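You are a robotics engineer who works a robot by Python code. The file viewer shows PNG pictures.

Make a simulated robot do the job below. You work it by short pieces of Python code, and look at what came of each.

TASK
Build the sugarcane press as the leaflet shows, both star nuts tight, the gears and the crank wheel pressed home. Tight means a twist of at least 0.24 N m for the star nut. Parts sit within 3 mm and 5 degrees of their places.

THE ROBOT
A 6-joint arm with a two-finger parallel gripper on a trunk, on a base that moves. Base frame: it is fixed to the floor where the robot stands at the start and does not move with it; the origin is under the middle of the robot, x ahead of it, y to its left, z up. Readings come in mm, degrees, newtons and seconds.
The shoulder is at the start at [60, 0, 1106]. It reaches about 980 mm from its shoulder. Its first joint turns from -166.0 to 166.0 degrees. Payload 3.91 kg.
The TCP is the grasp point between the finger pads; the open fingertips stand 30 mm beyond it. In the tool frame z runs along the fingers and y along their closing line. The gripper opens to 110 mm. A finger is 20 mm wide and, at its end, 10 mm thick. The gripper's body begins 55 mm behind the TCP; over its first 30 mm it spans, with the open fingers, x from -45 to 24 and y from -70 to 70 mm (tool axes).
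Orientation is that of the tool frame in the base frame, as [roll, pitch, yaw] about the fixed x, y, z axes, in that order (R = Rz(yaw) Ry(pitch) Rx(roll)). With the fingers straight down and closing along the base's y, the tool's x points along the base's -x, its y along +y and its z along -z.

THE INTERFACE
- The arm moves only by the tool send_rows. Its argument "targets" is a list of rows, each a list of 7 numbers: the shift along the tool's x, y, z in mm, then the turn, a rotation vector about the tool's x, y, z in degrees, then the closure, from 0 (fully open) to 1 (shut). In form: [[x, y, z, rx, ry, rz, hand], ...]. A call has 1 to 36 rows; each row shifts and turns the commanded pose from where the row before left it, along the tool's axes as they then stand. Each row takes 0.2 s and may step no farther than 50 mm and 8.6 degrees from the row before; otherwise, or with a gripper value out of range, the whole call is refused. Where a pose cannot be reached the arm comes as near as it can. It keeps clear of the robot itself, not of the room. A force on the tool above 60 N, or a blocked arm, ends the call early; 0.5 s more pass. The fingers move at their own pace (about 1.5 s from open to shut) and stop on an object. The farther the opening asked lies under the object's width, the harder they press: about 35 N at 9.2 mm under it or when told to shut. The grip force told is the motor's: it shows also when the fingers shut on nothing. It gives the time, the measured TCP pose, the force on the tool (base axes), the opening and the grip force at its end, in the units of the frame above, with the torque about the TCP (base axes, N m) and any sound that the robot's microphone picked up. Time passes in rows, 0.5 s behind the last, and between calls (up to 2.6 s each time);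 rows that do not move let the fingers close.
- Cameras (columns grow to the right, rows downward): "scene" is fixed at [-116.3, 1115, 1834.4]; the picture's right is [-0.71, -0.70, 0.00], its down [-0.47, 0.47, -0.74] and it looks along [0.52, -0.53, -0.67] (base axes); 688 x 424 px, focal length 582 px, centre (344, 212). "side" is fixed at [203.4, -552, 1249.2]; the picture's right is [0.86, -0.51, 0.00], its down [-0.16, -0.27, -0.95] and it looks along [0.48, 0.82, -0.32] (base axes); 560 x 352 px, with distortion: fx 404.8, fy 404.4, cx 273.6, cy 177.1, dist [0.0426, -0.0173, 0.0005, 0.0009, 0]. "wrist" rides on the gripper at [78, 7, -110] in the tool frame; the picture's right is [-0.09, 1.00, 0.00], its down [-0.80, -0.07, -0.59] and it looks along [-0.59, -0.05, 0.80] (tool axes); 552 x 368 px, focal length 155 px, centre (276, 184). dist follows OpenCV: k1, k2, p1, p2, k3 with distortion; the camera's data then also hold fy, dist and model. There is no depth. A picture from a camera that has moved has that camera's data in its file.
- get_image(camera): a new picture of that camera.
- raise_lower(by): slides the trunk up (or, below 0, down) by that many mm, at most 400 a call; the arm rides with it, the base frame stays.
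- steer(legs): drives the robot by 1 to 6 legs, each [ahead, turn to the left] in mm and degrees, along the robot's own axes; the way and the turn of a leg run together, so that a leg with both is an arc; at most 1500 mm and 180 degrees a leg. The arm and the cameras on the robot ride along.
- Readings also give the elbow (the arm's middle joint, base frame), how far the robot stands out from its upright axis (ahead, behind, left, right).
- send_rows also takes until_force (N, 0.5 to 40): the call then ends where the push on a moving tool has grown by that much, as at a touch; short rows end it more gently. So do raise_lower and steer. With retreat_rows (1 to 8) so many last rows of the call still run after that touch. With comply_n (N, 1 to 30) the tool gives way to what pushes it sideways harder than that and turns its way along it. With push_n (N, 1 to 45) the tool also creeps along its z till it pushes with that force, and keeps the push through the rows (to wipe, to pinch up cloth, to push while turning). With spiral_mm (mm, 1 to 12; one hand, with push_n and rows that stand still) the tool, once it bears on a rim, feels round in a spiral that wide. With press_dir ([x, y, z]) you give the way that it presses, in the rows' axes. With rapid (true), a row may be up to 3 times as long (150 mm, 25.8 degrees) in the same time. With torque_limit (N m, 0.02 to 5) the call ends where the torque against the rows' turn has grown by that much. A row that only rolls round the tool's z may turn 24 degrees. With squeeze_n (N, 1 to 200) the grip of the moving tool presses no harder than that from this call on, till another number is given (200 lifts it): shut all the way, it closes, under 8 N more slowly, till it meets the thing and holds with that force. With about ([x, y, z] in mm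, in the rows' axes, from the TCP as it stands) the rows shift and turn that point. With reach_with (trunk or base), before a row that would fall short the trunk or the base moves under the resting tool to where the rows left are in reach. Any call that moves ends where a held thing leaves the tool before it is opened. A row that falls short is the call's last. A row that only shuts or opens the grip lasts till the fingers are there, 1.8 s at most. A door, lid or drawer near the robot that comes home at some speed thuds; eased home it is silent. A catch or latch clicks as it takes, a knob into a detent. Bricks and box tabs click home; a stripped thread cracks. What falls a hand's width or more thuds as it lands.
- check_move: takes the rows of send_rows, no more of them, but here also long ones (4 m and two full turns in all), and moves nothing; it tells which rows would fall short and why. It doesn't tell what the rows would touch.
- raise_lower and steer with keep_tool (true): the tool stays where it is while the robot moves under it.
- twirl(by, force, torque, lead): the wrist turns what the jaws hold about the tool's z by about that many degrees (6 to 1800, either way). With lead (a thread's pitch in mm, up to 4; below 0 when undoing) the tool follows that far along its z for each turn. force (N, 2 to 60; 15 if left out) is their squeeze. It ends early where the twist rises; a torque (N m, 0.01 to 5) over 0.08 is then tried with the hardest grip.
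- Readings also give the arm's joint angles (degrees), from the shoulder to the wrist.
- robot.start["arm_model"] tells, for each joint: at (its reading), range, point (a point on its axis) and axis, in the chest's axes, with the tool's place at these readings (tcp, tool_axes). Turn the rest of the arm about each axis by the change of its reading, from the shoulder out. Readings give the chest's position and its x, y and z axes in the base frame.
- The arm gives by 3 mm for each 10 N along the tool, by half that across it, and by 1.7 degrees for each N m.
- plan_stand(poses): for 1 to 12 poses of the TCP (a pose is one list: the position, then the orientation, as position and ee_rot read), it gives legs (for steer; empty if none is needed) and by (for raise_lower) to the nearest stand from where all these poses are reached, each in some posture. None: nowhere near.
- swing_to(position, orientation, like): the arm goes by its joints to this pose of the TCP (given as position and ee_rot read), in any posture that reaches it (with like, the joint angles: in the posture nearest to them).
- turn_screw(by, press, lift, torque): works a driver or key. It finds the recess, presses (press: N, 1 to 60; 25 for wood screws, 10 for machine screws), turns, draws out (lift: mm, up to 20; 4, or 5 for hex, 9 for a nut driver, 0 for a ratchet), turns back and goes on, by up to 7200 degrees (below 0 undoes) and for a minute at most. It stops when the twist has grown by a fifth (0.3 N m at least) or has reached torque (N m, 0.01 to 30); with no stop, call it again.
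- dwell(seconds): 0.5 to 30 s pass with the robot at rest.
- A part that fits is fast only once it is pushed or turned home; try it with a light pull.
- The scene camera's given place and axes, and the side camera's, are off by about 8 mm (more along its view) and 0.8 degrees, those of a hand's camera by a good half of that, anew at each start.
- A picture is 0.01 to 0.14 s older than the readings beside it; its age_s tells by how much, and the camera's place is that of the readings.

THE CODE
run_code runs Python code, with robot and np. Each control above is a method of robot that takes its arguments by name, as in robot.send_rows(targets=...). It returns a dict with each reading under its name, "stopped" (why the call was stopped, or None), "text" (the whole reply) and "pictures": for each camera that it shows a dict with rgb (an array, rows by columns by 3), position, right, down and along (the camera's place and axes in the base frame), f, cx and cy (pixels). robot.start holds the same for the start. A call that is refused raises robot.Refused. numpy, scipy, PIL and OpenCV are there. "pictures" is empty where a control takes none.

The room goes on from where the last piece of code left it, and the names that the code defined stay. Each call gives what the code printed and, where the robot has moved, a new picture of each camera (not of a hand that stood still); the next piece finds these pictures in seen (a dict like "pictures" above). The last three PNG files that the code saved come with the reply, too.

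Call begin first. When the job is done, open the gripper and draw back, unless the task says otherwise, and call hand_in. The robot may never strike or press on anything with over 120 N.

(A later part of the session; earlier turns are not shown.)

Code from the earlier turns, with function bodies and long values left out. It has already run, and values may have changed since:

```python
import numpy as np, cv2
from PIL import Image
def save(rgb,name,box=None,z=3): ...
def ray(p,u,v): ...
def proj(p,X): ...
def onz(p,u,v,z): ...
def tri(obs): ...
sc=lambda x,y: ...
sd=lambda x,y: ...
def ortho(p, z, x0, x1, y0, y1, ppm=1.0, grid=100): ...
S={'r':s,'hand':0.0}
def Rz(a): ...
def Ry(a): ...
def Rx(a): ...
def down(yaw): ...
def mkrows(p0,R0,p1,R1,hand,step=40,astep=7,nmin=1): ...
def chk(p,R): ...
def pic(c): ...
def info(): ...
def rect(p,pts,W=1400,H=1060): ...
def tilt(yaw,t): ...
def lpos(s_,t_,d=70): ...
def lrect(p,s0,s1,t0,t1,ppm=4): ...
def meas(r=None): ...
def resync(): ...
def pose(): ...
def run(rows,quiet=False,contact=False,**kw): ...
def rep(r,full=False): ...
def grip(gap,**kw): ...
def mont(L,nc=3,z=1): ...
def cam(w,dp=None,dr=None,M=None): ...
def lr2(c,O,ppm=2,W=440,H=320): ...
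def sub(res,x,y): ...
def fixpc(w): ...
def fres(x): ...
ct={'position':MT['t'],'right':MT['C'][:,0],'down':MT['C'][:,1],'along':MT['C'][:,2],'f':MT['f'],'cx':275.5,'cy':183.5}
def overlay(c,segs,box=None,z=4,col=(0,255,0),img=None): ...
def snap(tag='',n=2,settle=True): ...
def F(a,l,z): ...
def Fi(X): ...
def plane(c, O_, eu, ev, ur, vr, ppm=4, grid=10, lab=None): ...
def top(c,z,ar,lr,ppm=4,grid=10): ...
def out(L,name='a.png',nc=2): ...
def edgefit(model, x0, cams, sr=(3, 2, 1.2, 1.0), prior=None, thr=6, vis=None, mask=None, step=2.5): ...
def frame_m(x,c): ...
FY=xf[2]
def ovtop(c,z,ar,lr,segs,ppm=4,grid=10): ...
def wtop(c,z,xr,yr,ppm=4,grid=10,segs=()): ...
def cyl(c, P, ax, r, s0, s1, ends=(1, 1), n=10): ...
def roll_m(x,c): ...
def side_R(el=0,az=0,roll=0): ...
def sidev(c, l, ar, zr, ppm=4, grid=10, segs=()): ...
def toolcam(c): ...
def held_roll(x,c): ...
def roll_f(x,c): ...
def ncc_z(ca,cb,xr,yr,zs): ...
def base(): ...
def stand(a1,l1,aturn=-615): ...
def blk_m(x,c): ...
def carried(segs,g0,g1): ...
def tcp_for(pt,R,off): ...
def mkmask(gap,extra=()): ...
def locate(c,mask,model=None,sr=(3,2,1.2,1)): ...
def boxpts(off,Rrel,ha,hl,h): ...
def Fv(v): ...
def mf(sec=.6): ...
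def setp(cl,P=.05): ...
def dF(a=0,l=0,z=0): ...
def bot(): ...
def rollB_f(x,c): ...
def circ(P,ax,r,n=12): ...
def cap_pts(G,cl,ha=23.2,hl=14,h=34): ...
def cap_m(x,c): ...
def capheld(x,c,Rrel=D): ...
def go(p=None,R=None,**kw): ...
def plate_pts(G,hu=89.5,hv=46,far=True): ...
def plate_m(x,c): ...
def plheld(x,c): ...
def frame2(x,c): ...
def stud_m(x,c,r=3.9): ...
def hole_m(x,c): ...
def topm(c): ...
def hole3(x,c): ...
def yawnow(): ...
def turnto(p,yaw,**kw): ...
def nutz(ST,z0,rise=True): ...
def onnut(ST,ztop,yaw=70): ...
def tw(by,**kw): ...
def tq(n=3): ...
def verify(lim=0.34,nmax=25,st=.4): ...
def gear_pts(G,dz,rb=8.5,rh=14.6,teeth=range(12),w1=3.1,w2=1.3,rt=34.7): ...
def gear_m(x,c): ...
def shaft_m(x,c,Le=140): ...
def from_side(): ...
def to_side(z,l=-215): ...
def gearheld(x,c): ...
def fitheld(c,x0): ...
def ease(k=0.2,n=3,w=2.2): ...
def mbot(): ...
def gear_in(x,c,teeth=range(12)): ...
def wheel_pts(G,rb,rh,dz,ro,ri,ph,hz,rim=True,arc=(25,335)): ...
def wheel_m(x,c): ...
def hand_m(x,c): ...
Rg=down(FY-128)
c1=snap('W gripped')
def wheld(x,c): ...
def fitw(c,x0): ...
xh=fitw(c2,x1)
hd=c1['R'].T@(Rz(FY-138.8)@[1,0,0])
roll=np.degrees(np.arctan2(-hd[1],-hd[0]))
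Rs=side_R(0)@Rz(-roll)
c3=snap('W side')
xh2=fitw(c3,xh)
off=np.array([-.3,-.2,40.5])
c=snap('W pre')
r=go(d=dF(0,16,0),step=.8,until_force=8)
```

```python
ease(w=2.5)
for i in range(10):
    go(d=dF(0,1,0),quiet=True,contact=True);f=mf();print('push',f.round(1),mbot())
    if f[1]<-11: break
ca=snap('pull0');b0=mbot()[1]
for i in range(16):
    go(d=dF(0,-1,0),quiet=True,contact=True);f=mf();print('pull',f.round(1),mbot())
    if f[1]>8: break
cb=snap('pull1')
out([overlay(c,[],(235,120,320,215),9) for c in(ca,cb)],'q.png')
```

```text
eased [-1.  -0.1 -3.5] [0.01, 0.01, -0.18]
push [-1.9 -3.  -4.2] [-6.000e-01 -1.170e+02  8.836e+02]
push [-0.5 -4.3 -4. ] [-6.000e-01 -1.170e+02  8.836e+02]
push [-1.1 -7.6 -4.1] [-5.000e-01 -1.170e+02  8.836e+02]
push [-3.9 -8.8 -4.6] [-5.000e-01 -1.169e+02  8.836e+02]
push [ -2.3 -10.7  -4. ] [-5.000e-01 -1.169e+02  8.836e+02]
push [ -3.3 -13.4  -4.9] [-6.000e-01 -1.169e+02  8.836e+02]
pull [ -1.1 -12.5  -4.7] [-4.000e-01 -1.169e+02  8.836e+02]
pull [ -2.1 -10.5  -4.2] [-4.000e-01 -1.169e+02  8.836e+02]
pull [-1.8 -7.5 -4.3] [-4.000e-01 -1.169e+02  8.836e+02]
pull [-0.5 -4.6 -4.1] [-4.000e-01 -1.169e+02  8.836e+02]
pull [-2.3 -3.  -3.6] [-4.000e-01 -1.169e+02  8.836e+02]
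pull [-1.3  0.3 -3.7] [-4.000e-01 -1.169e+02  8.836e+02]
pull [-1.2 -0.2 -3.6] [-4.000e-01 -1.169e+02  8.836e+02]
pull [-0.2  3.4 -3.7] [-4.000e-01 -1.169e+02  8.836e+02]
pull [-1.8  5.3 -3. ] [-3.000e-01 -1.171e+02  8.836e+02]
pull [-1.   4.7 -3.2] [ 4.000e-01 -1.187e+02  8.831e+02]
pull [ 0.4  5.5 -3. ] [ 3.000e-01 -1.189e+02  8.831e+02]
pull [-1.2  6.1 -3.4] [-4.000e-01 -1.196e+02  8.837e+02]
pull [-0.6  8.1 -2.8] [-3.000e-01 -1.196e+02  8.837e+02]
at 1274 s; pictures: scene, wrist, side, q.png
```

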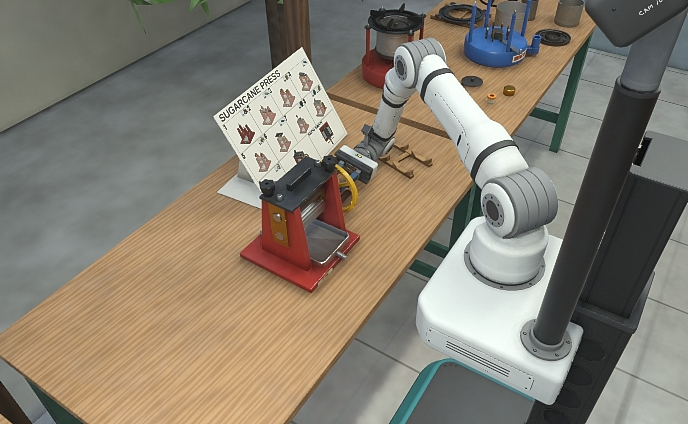

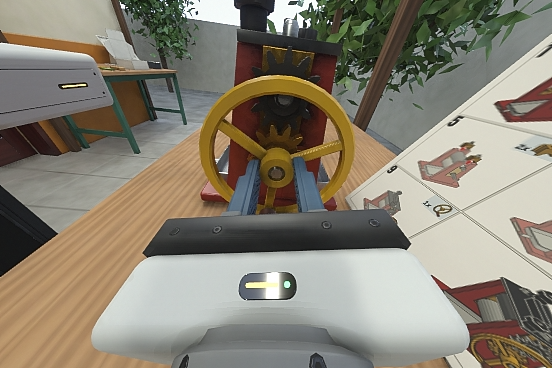

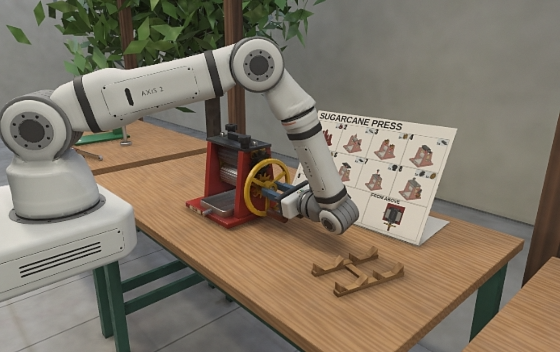

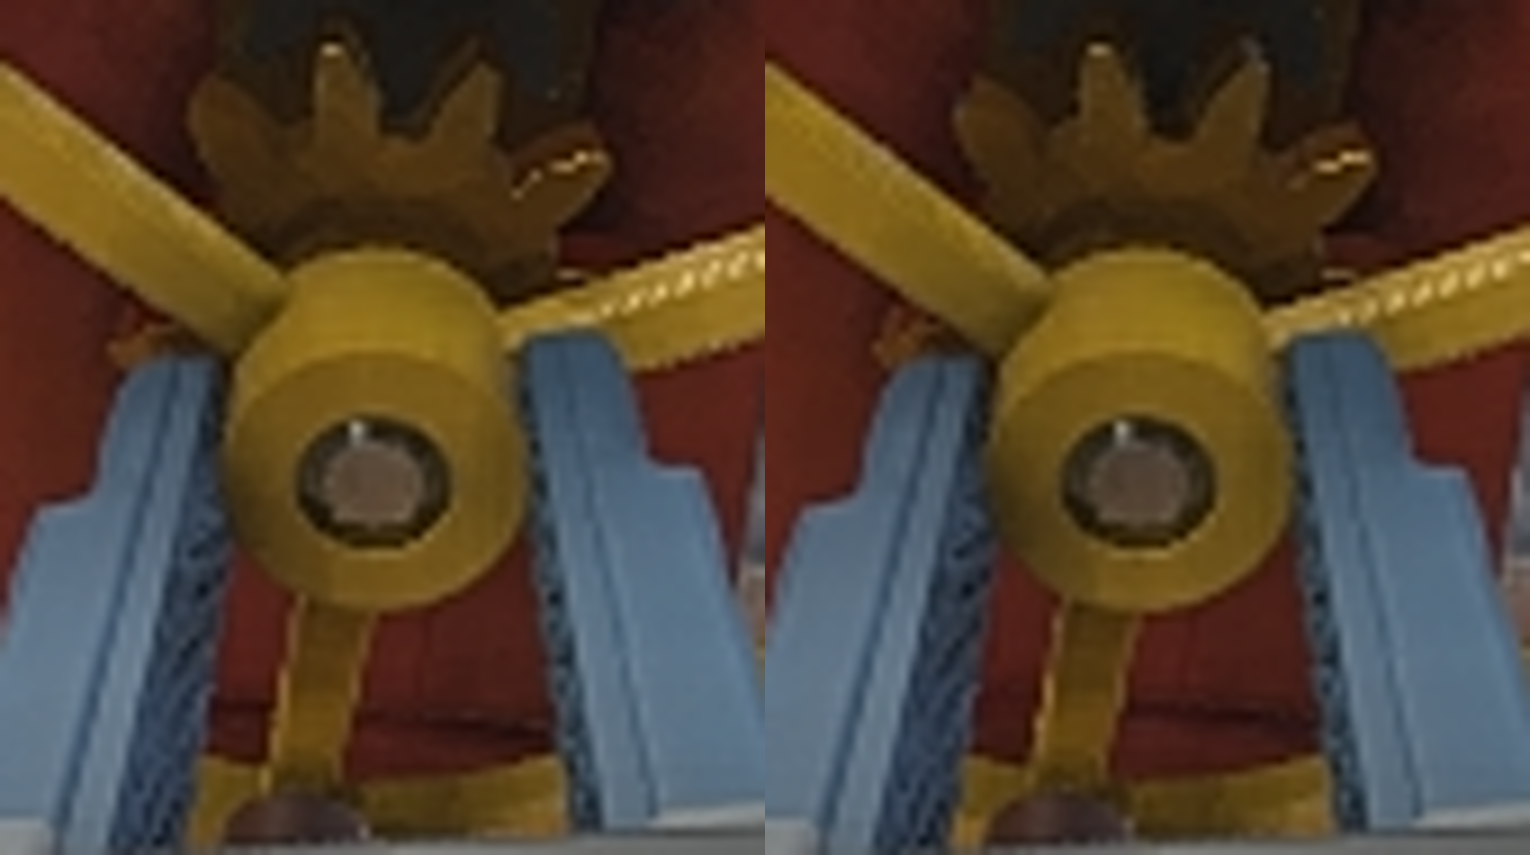

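```python
k=0
for i in range(10):
    go(d=dF(0,1,0),quiet=True,contact=True);f=mf();print('push',f.round(1),mbot())
    if f[1]<-4: k+=1
    if k>=2: break
go(d=dF(0,-2,0),quiet=True,contact=True);print(mf())
grip(52);resync()
go(d=dF(0,-75,0),step=6,until_force=5)
ce1=snap('end1')
go(F(0,-232,945),side_R(0),step=15,astep=4,quiet=True,until_force=6)
go(F(0,-225,1020),side_R(45),step=20,quiet=True);ce2=snap('end2')
go(F(0,-130,1090),down(FY-20),step=30,hand=0,quiet=True)
go(F(75,-120,1075),down(FY),quiet=True);ce3=snap('end3')
go(F(-70,-120,1075),down(FY),quiet=True);ce4=snap('end4')
out([top(ce3,900,(-110,110),(-210,10),3.6,10),top(ce4,900,(-110,110),(-210,10),3.6,10)],'p.png')
out([overlay(ce1,[],(190,0,370,220),4),overlay(ce2,[],(190,0,370,220),4)],'q.png')
```

```text
push [ 0.6  6.2 -2.9] [-4.000e-01 -1.196e+02  8.837e+02]
push [-1.7  4.8 -3.2] [-3.000e-01 -1.196e+02  8.837e+02]
push [-2.8  1.8 -3.5] [-3.000e-01 -1.196e+02  8.837e+02]
push [-1.5  0.1 -4. ] [-4.000e-01 -1.196e+02  8.837e+02]
push [ 1.  -1.6 -3.9] [-4.000e-01 -1.196e+02  8.837e+02]
push [ 0.  -5.  -3.4] [-4.000e-01 -1.196e+02  8.837e+02]
push [-2.1 -5.7 -3.8] [-3.000e-01 -1.193e+02  8.837e+02]
[-1.48756589 -3.5128404  -3.65      ]
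t 1283.0 pos [718.7, 287.6, 883.4] rot [89.2, -79.1, -168.8] F [-0.6, 0.1, -0.4] T [-0.02, 0.01, 0.01] gap 51.6 gf 0.0 | stop: None
   > mean force: [-0.03, -1.1, -0.81]
t 1286.5 pos [731.8, 213.5, 884.0] rot [89.5, -79.0, -169.1] F [0.5, -0.3, 0.3] T [0.0, 0.0, 0.0] gap 51.6 gf 0.0 | stop: None
at 1299 s; pictures: scene, wrist, side, p.png, q.png
```

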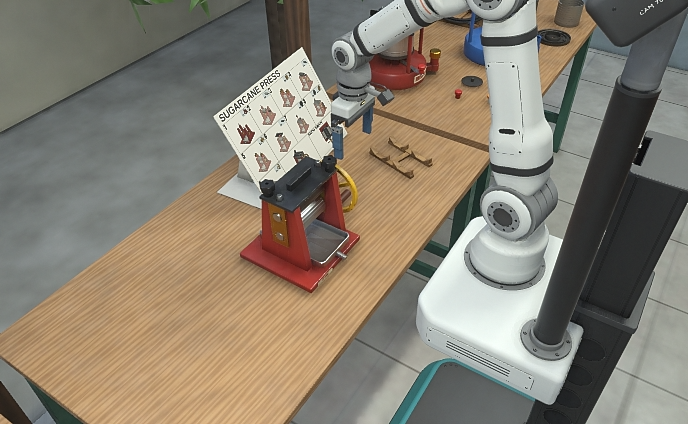

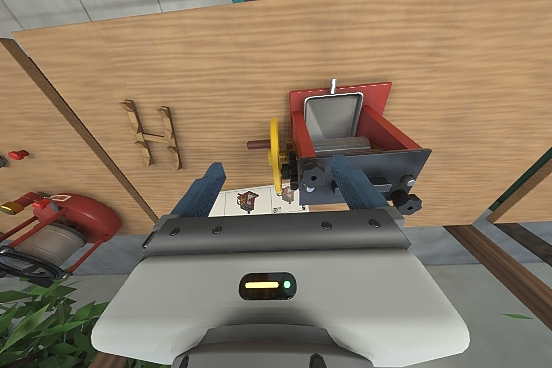

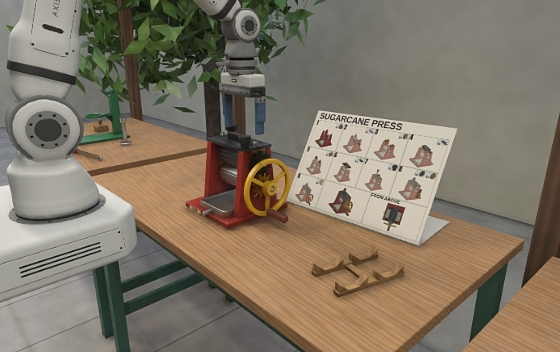

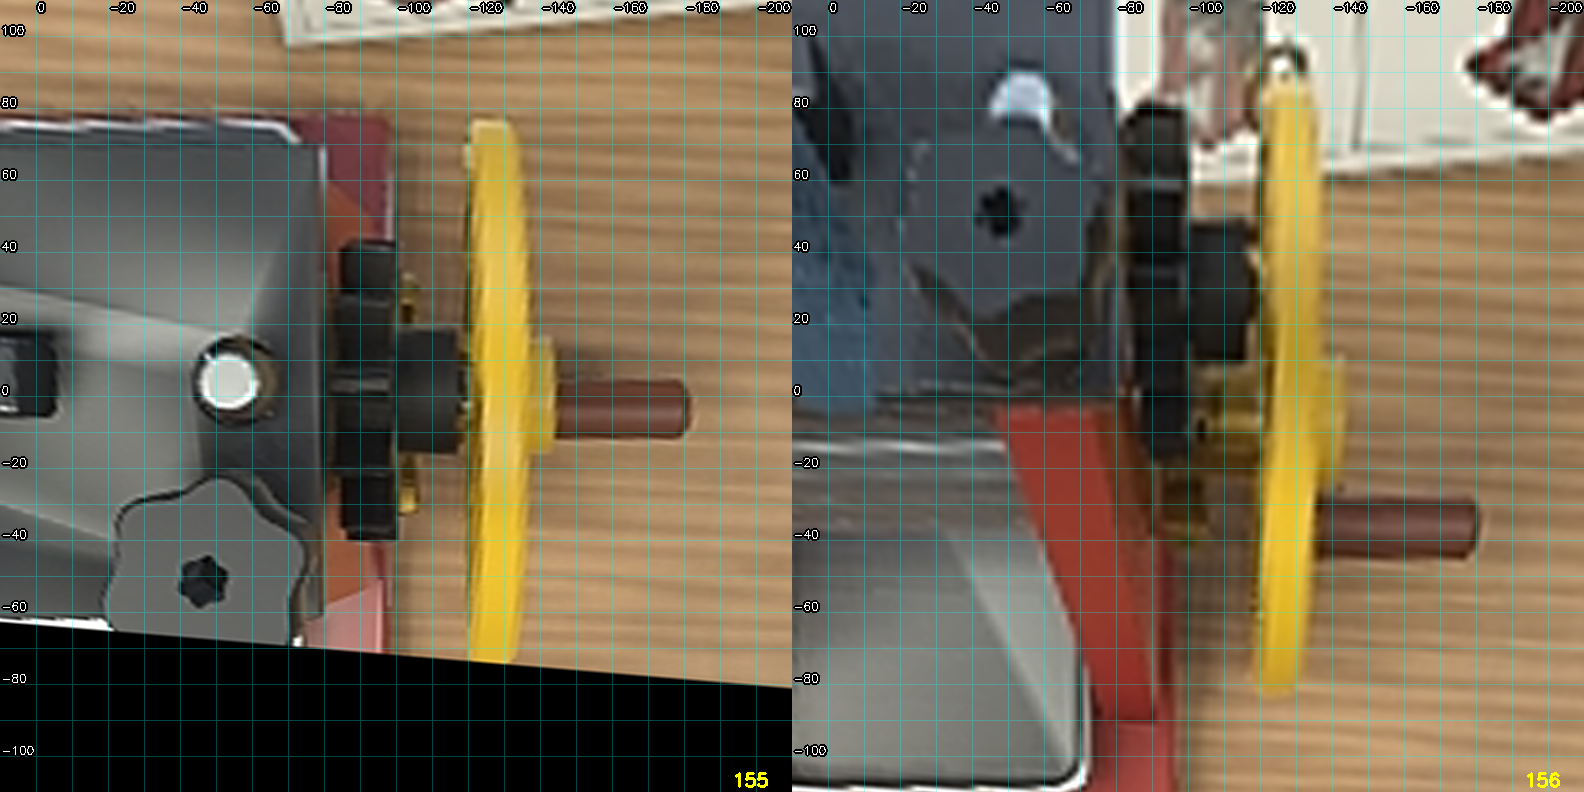

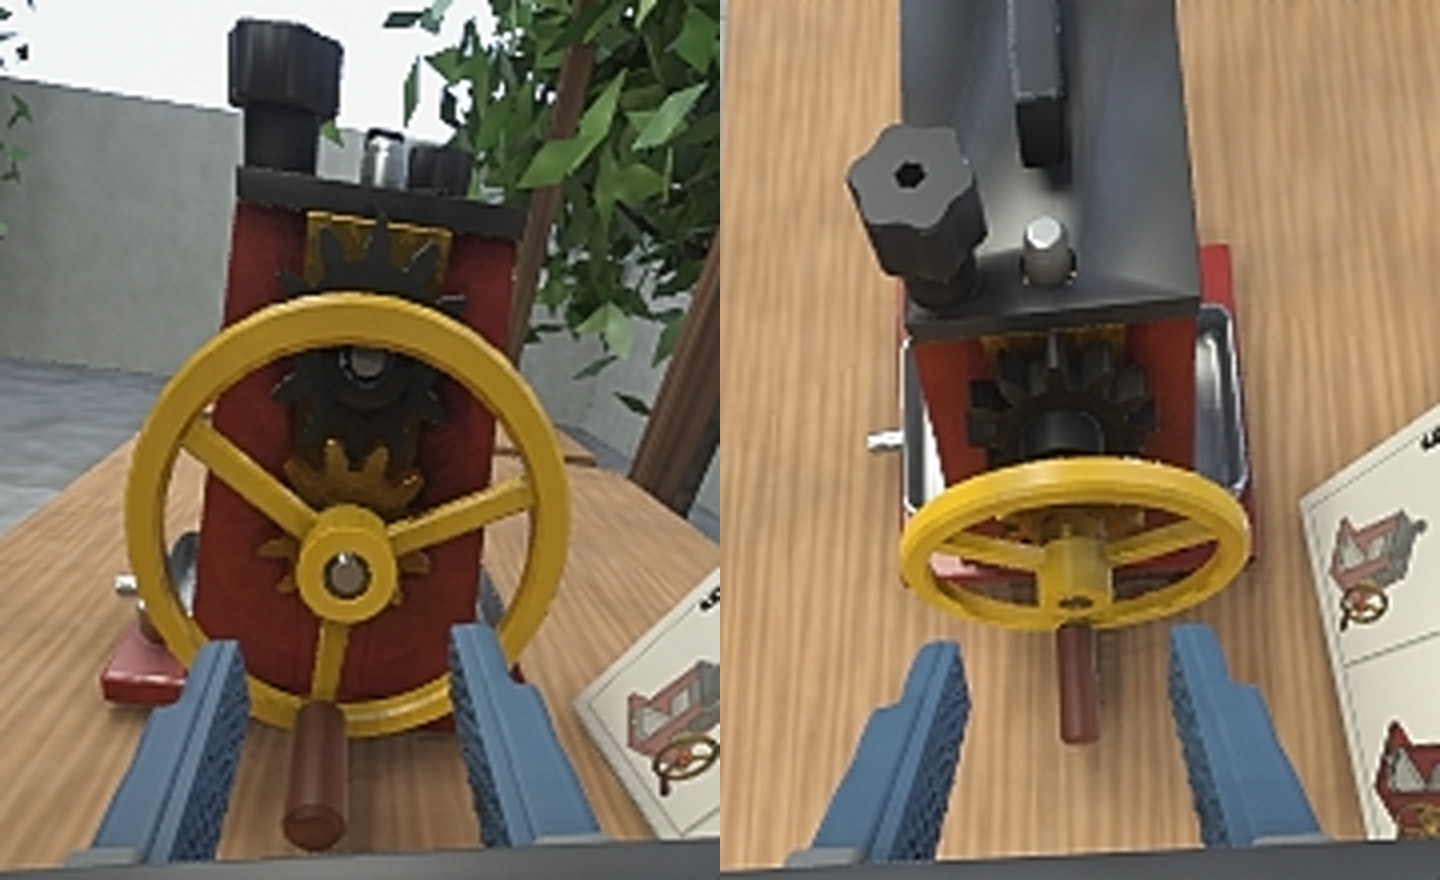

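```python
r = go(F(-200,-200,1180),down(FY),hand=0)
try:
    print(r['text'])
except Exception as e:
    print(r, e)
```

```text
t 1300.1 pos [529.1, 210.2, 1181.0] rot [-179.9, 0.3, -169.2] F [0.5, 0.0, -0.4] T [0.0, 0.02, -0.04] gap 110.2 gf 0.1 | stop: None
clock: 1300.1
position: [529.1, 210.2, 1181.0]
ee_rot: [-179.9, 0.3, -169.2]
ft_force: [0.5, 0.0, -0.4]
wrist_torque: [0.0, 0.02, -0.04]
finger_gap: 110.2
gripper_force: 0.1
joint angles: [27.1, -11.3, 0.0, 125.9, 0.1, 65.1, -26.5]
elbow: [189.1, 305.0, 1507.6]
joints allow a turn about the tool's z of: [190.0, -140.0]
trunk travel left (down, up): [-531.0, 79.0]
robot x, y, heading: [167.8, 279.1, 11.6]
stands out: [391.0, 260.0, 263.0, 263.0]
chest position: [170.8, 281.8, 1106.5]
chest axes: [[0.9797, 0.2006, -0.0007], [-0.2006, 0.9797, 0.0001], [0.0007, 0.0, 1.0]]
at 1300 s; pictures: scene, wrist, side
```

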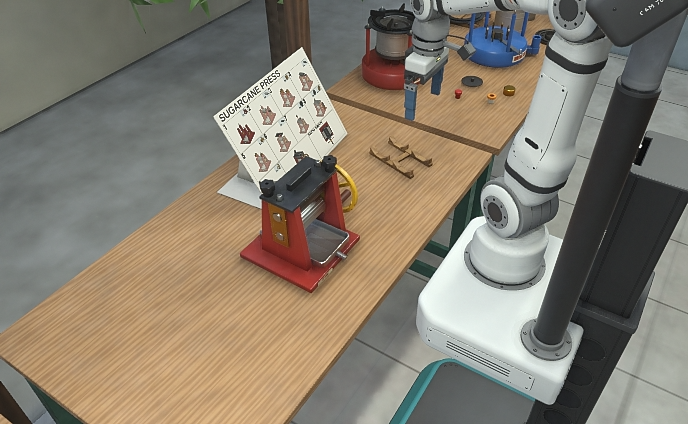

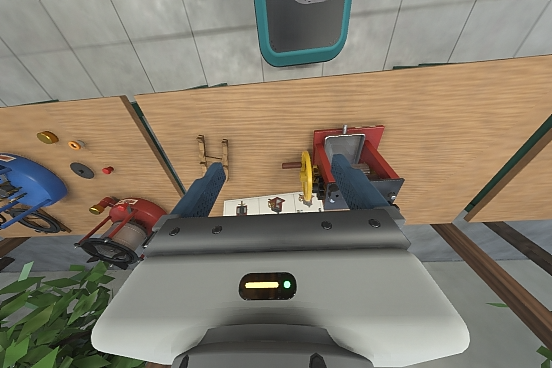

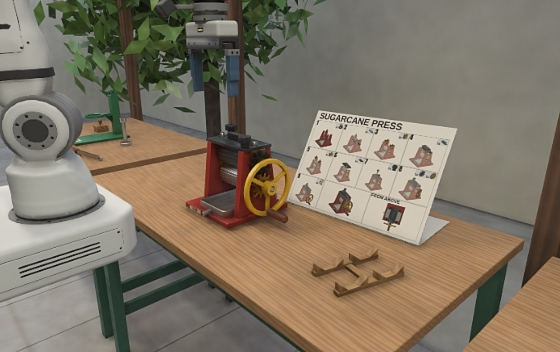

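```python
from PIL import Image
s = Image.fromarray(seen['side']['rgb'].astype('uint8'))
c = Image.fromarray(seen['scene']['rgb'].astype('uint8'))
s.crop((175,100,470,260)).resize((1475,800),Image.LANCZOS).save('/tmp/final_side.png')
c.crop((205,40,385,305)).resize((720,1060),Image.LANCZOS).save('/tmp/final_scene.png')
```

```text
at 1300 s; pictures: final_side.png, final_scene.png
```

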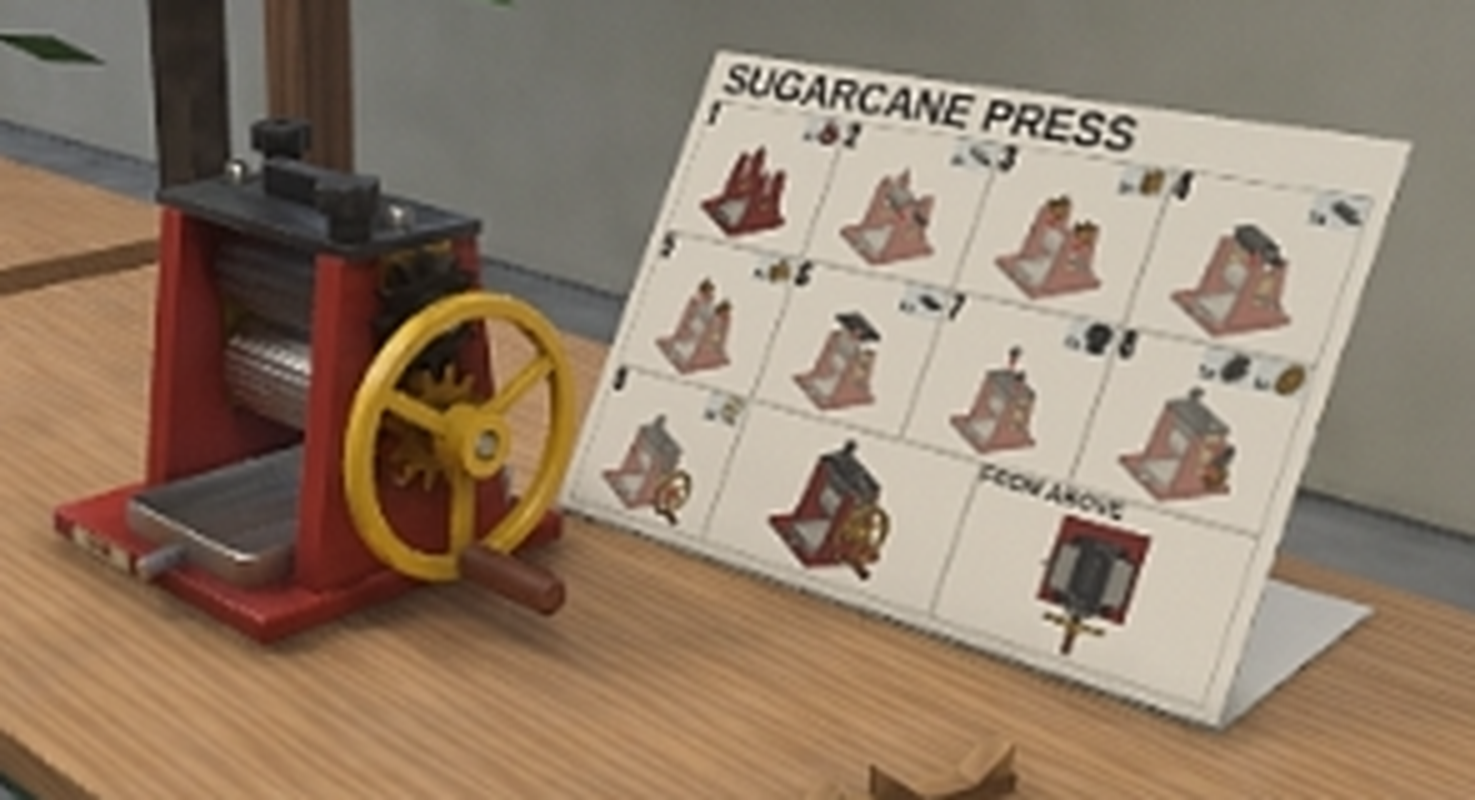

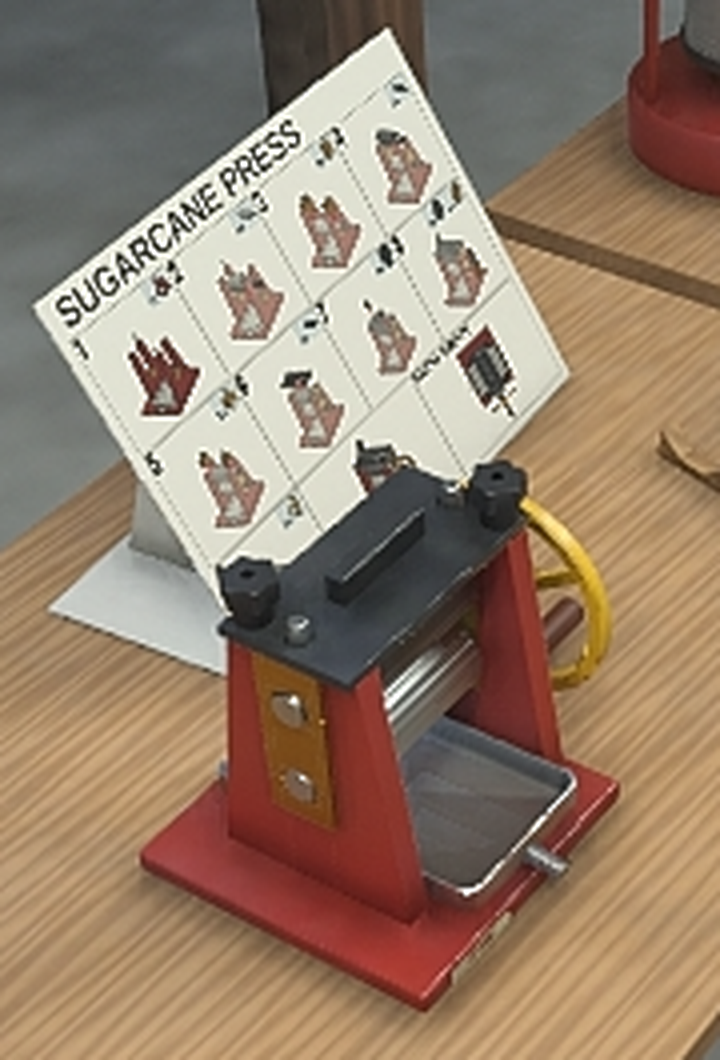

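Request:
hand_in()

```text
Handed in.
```

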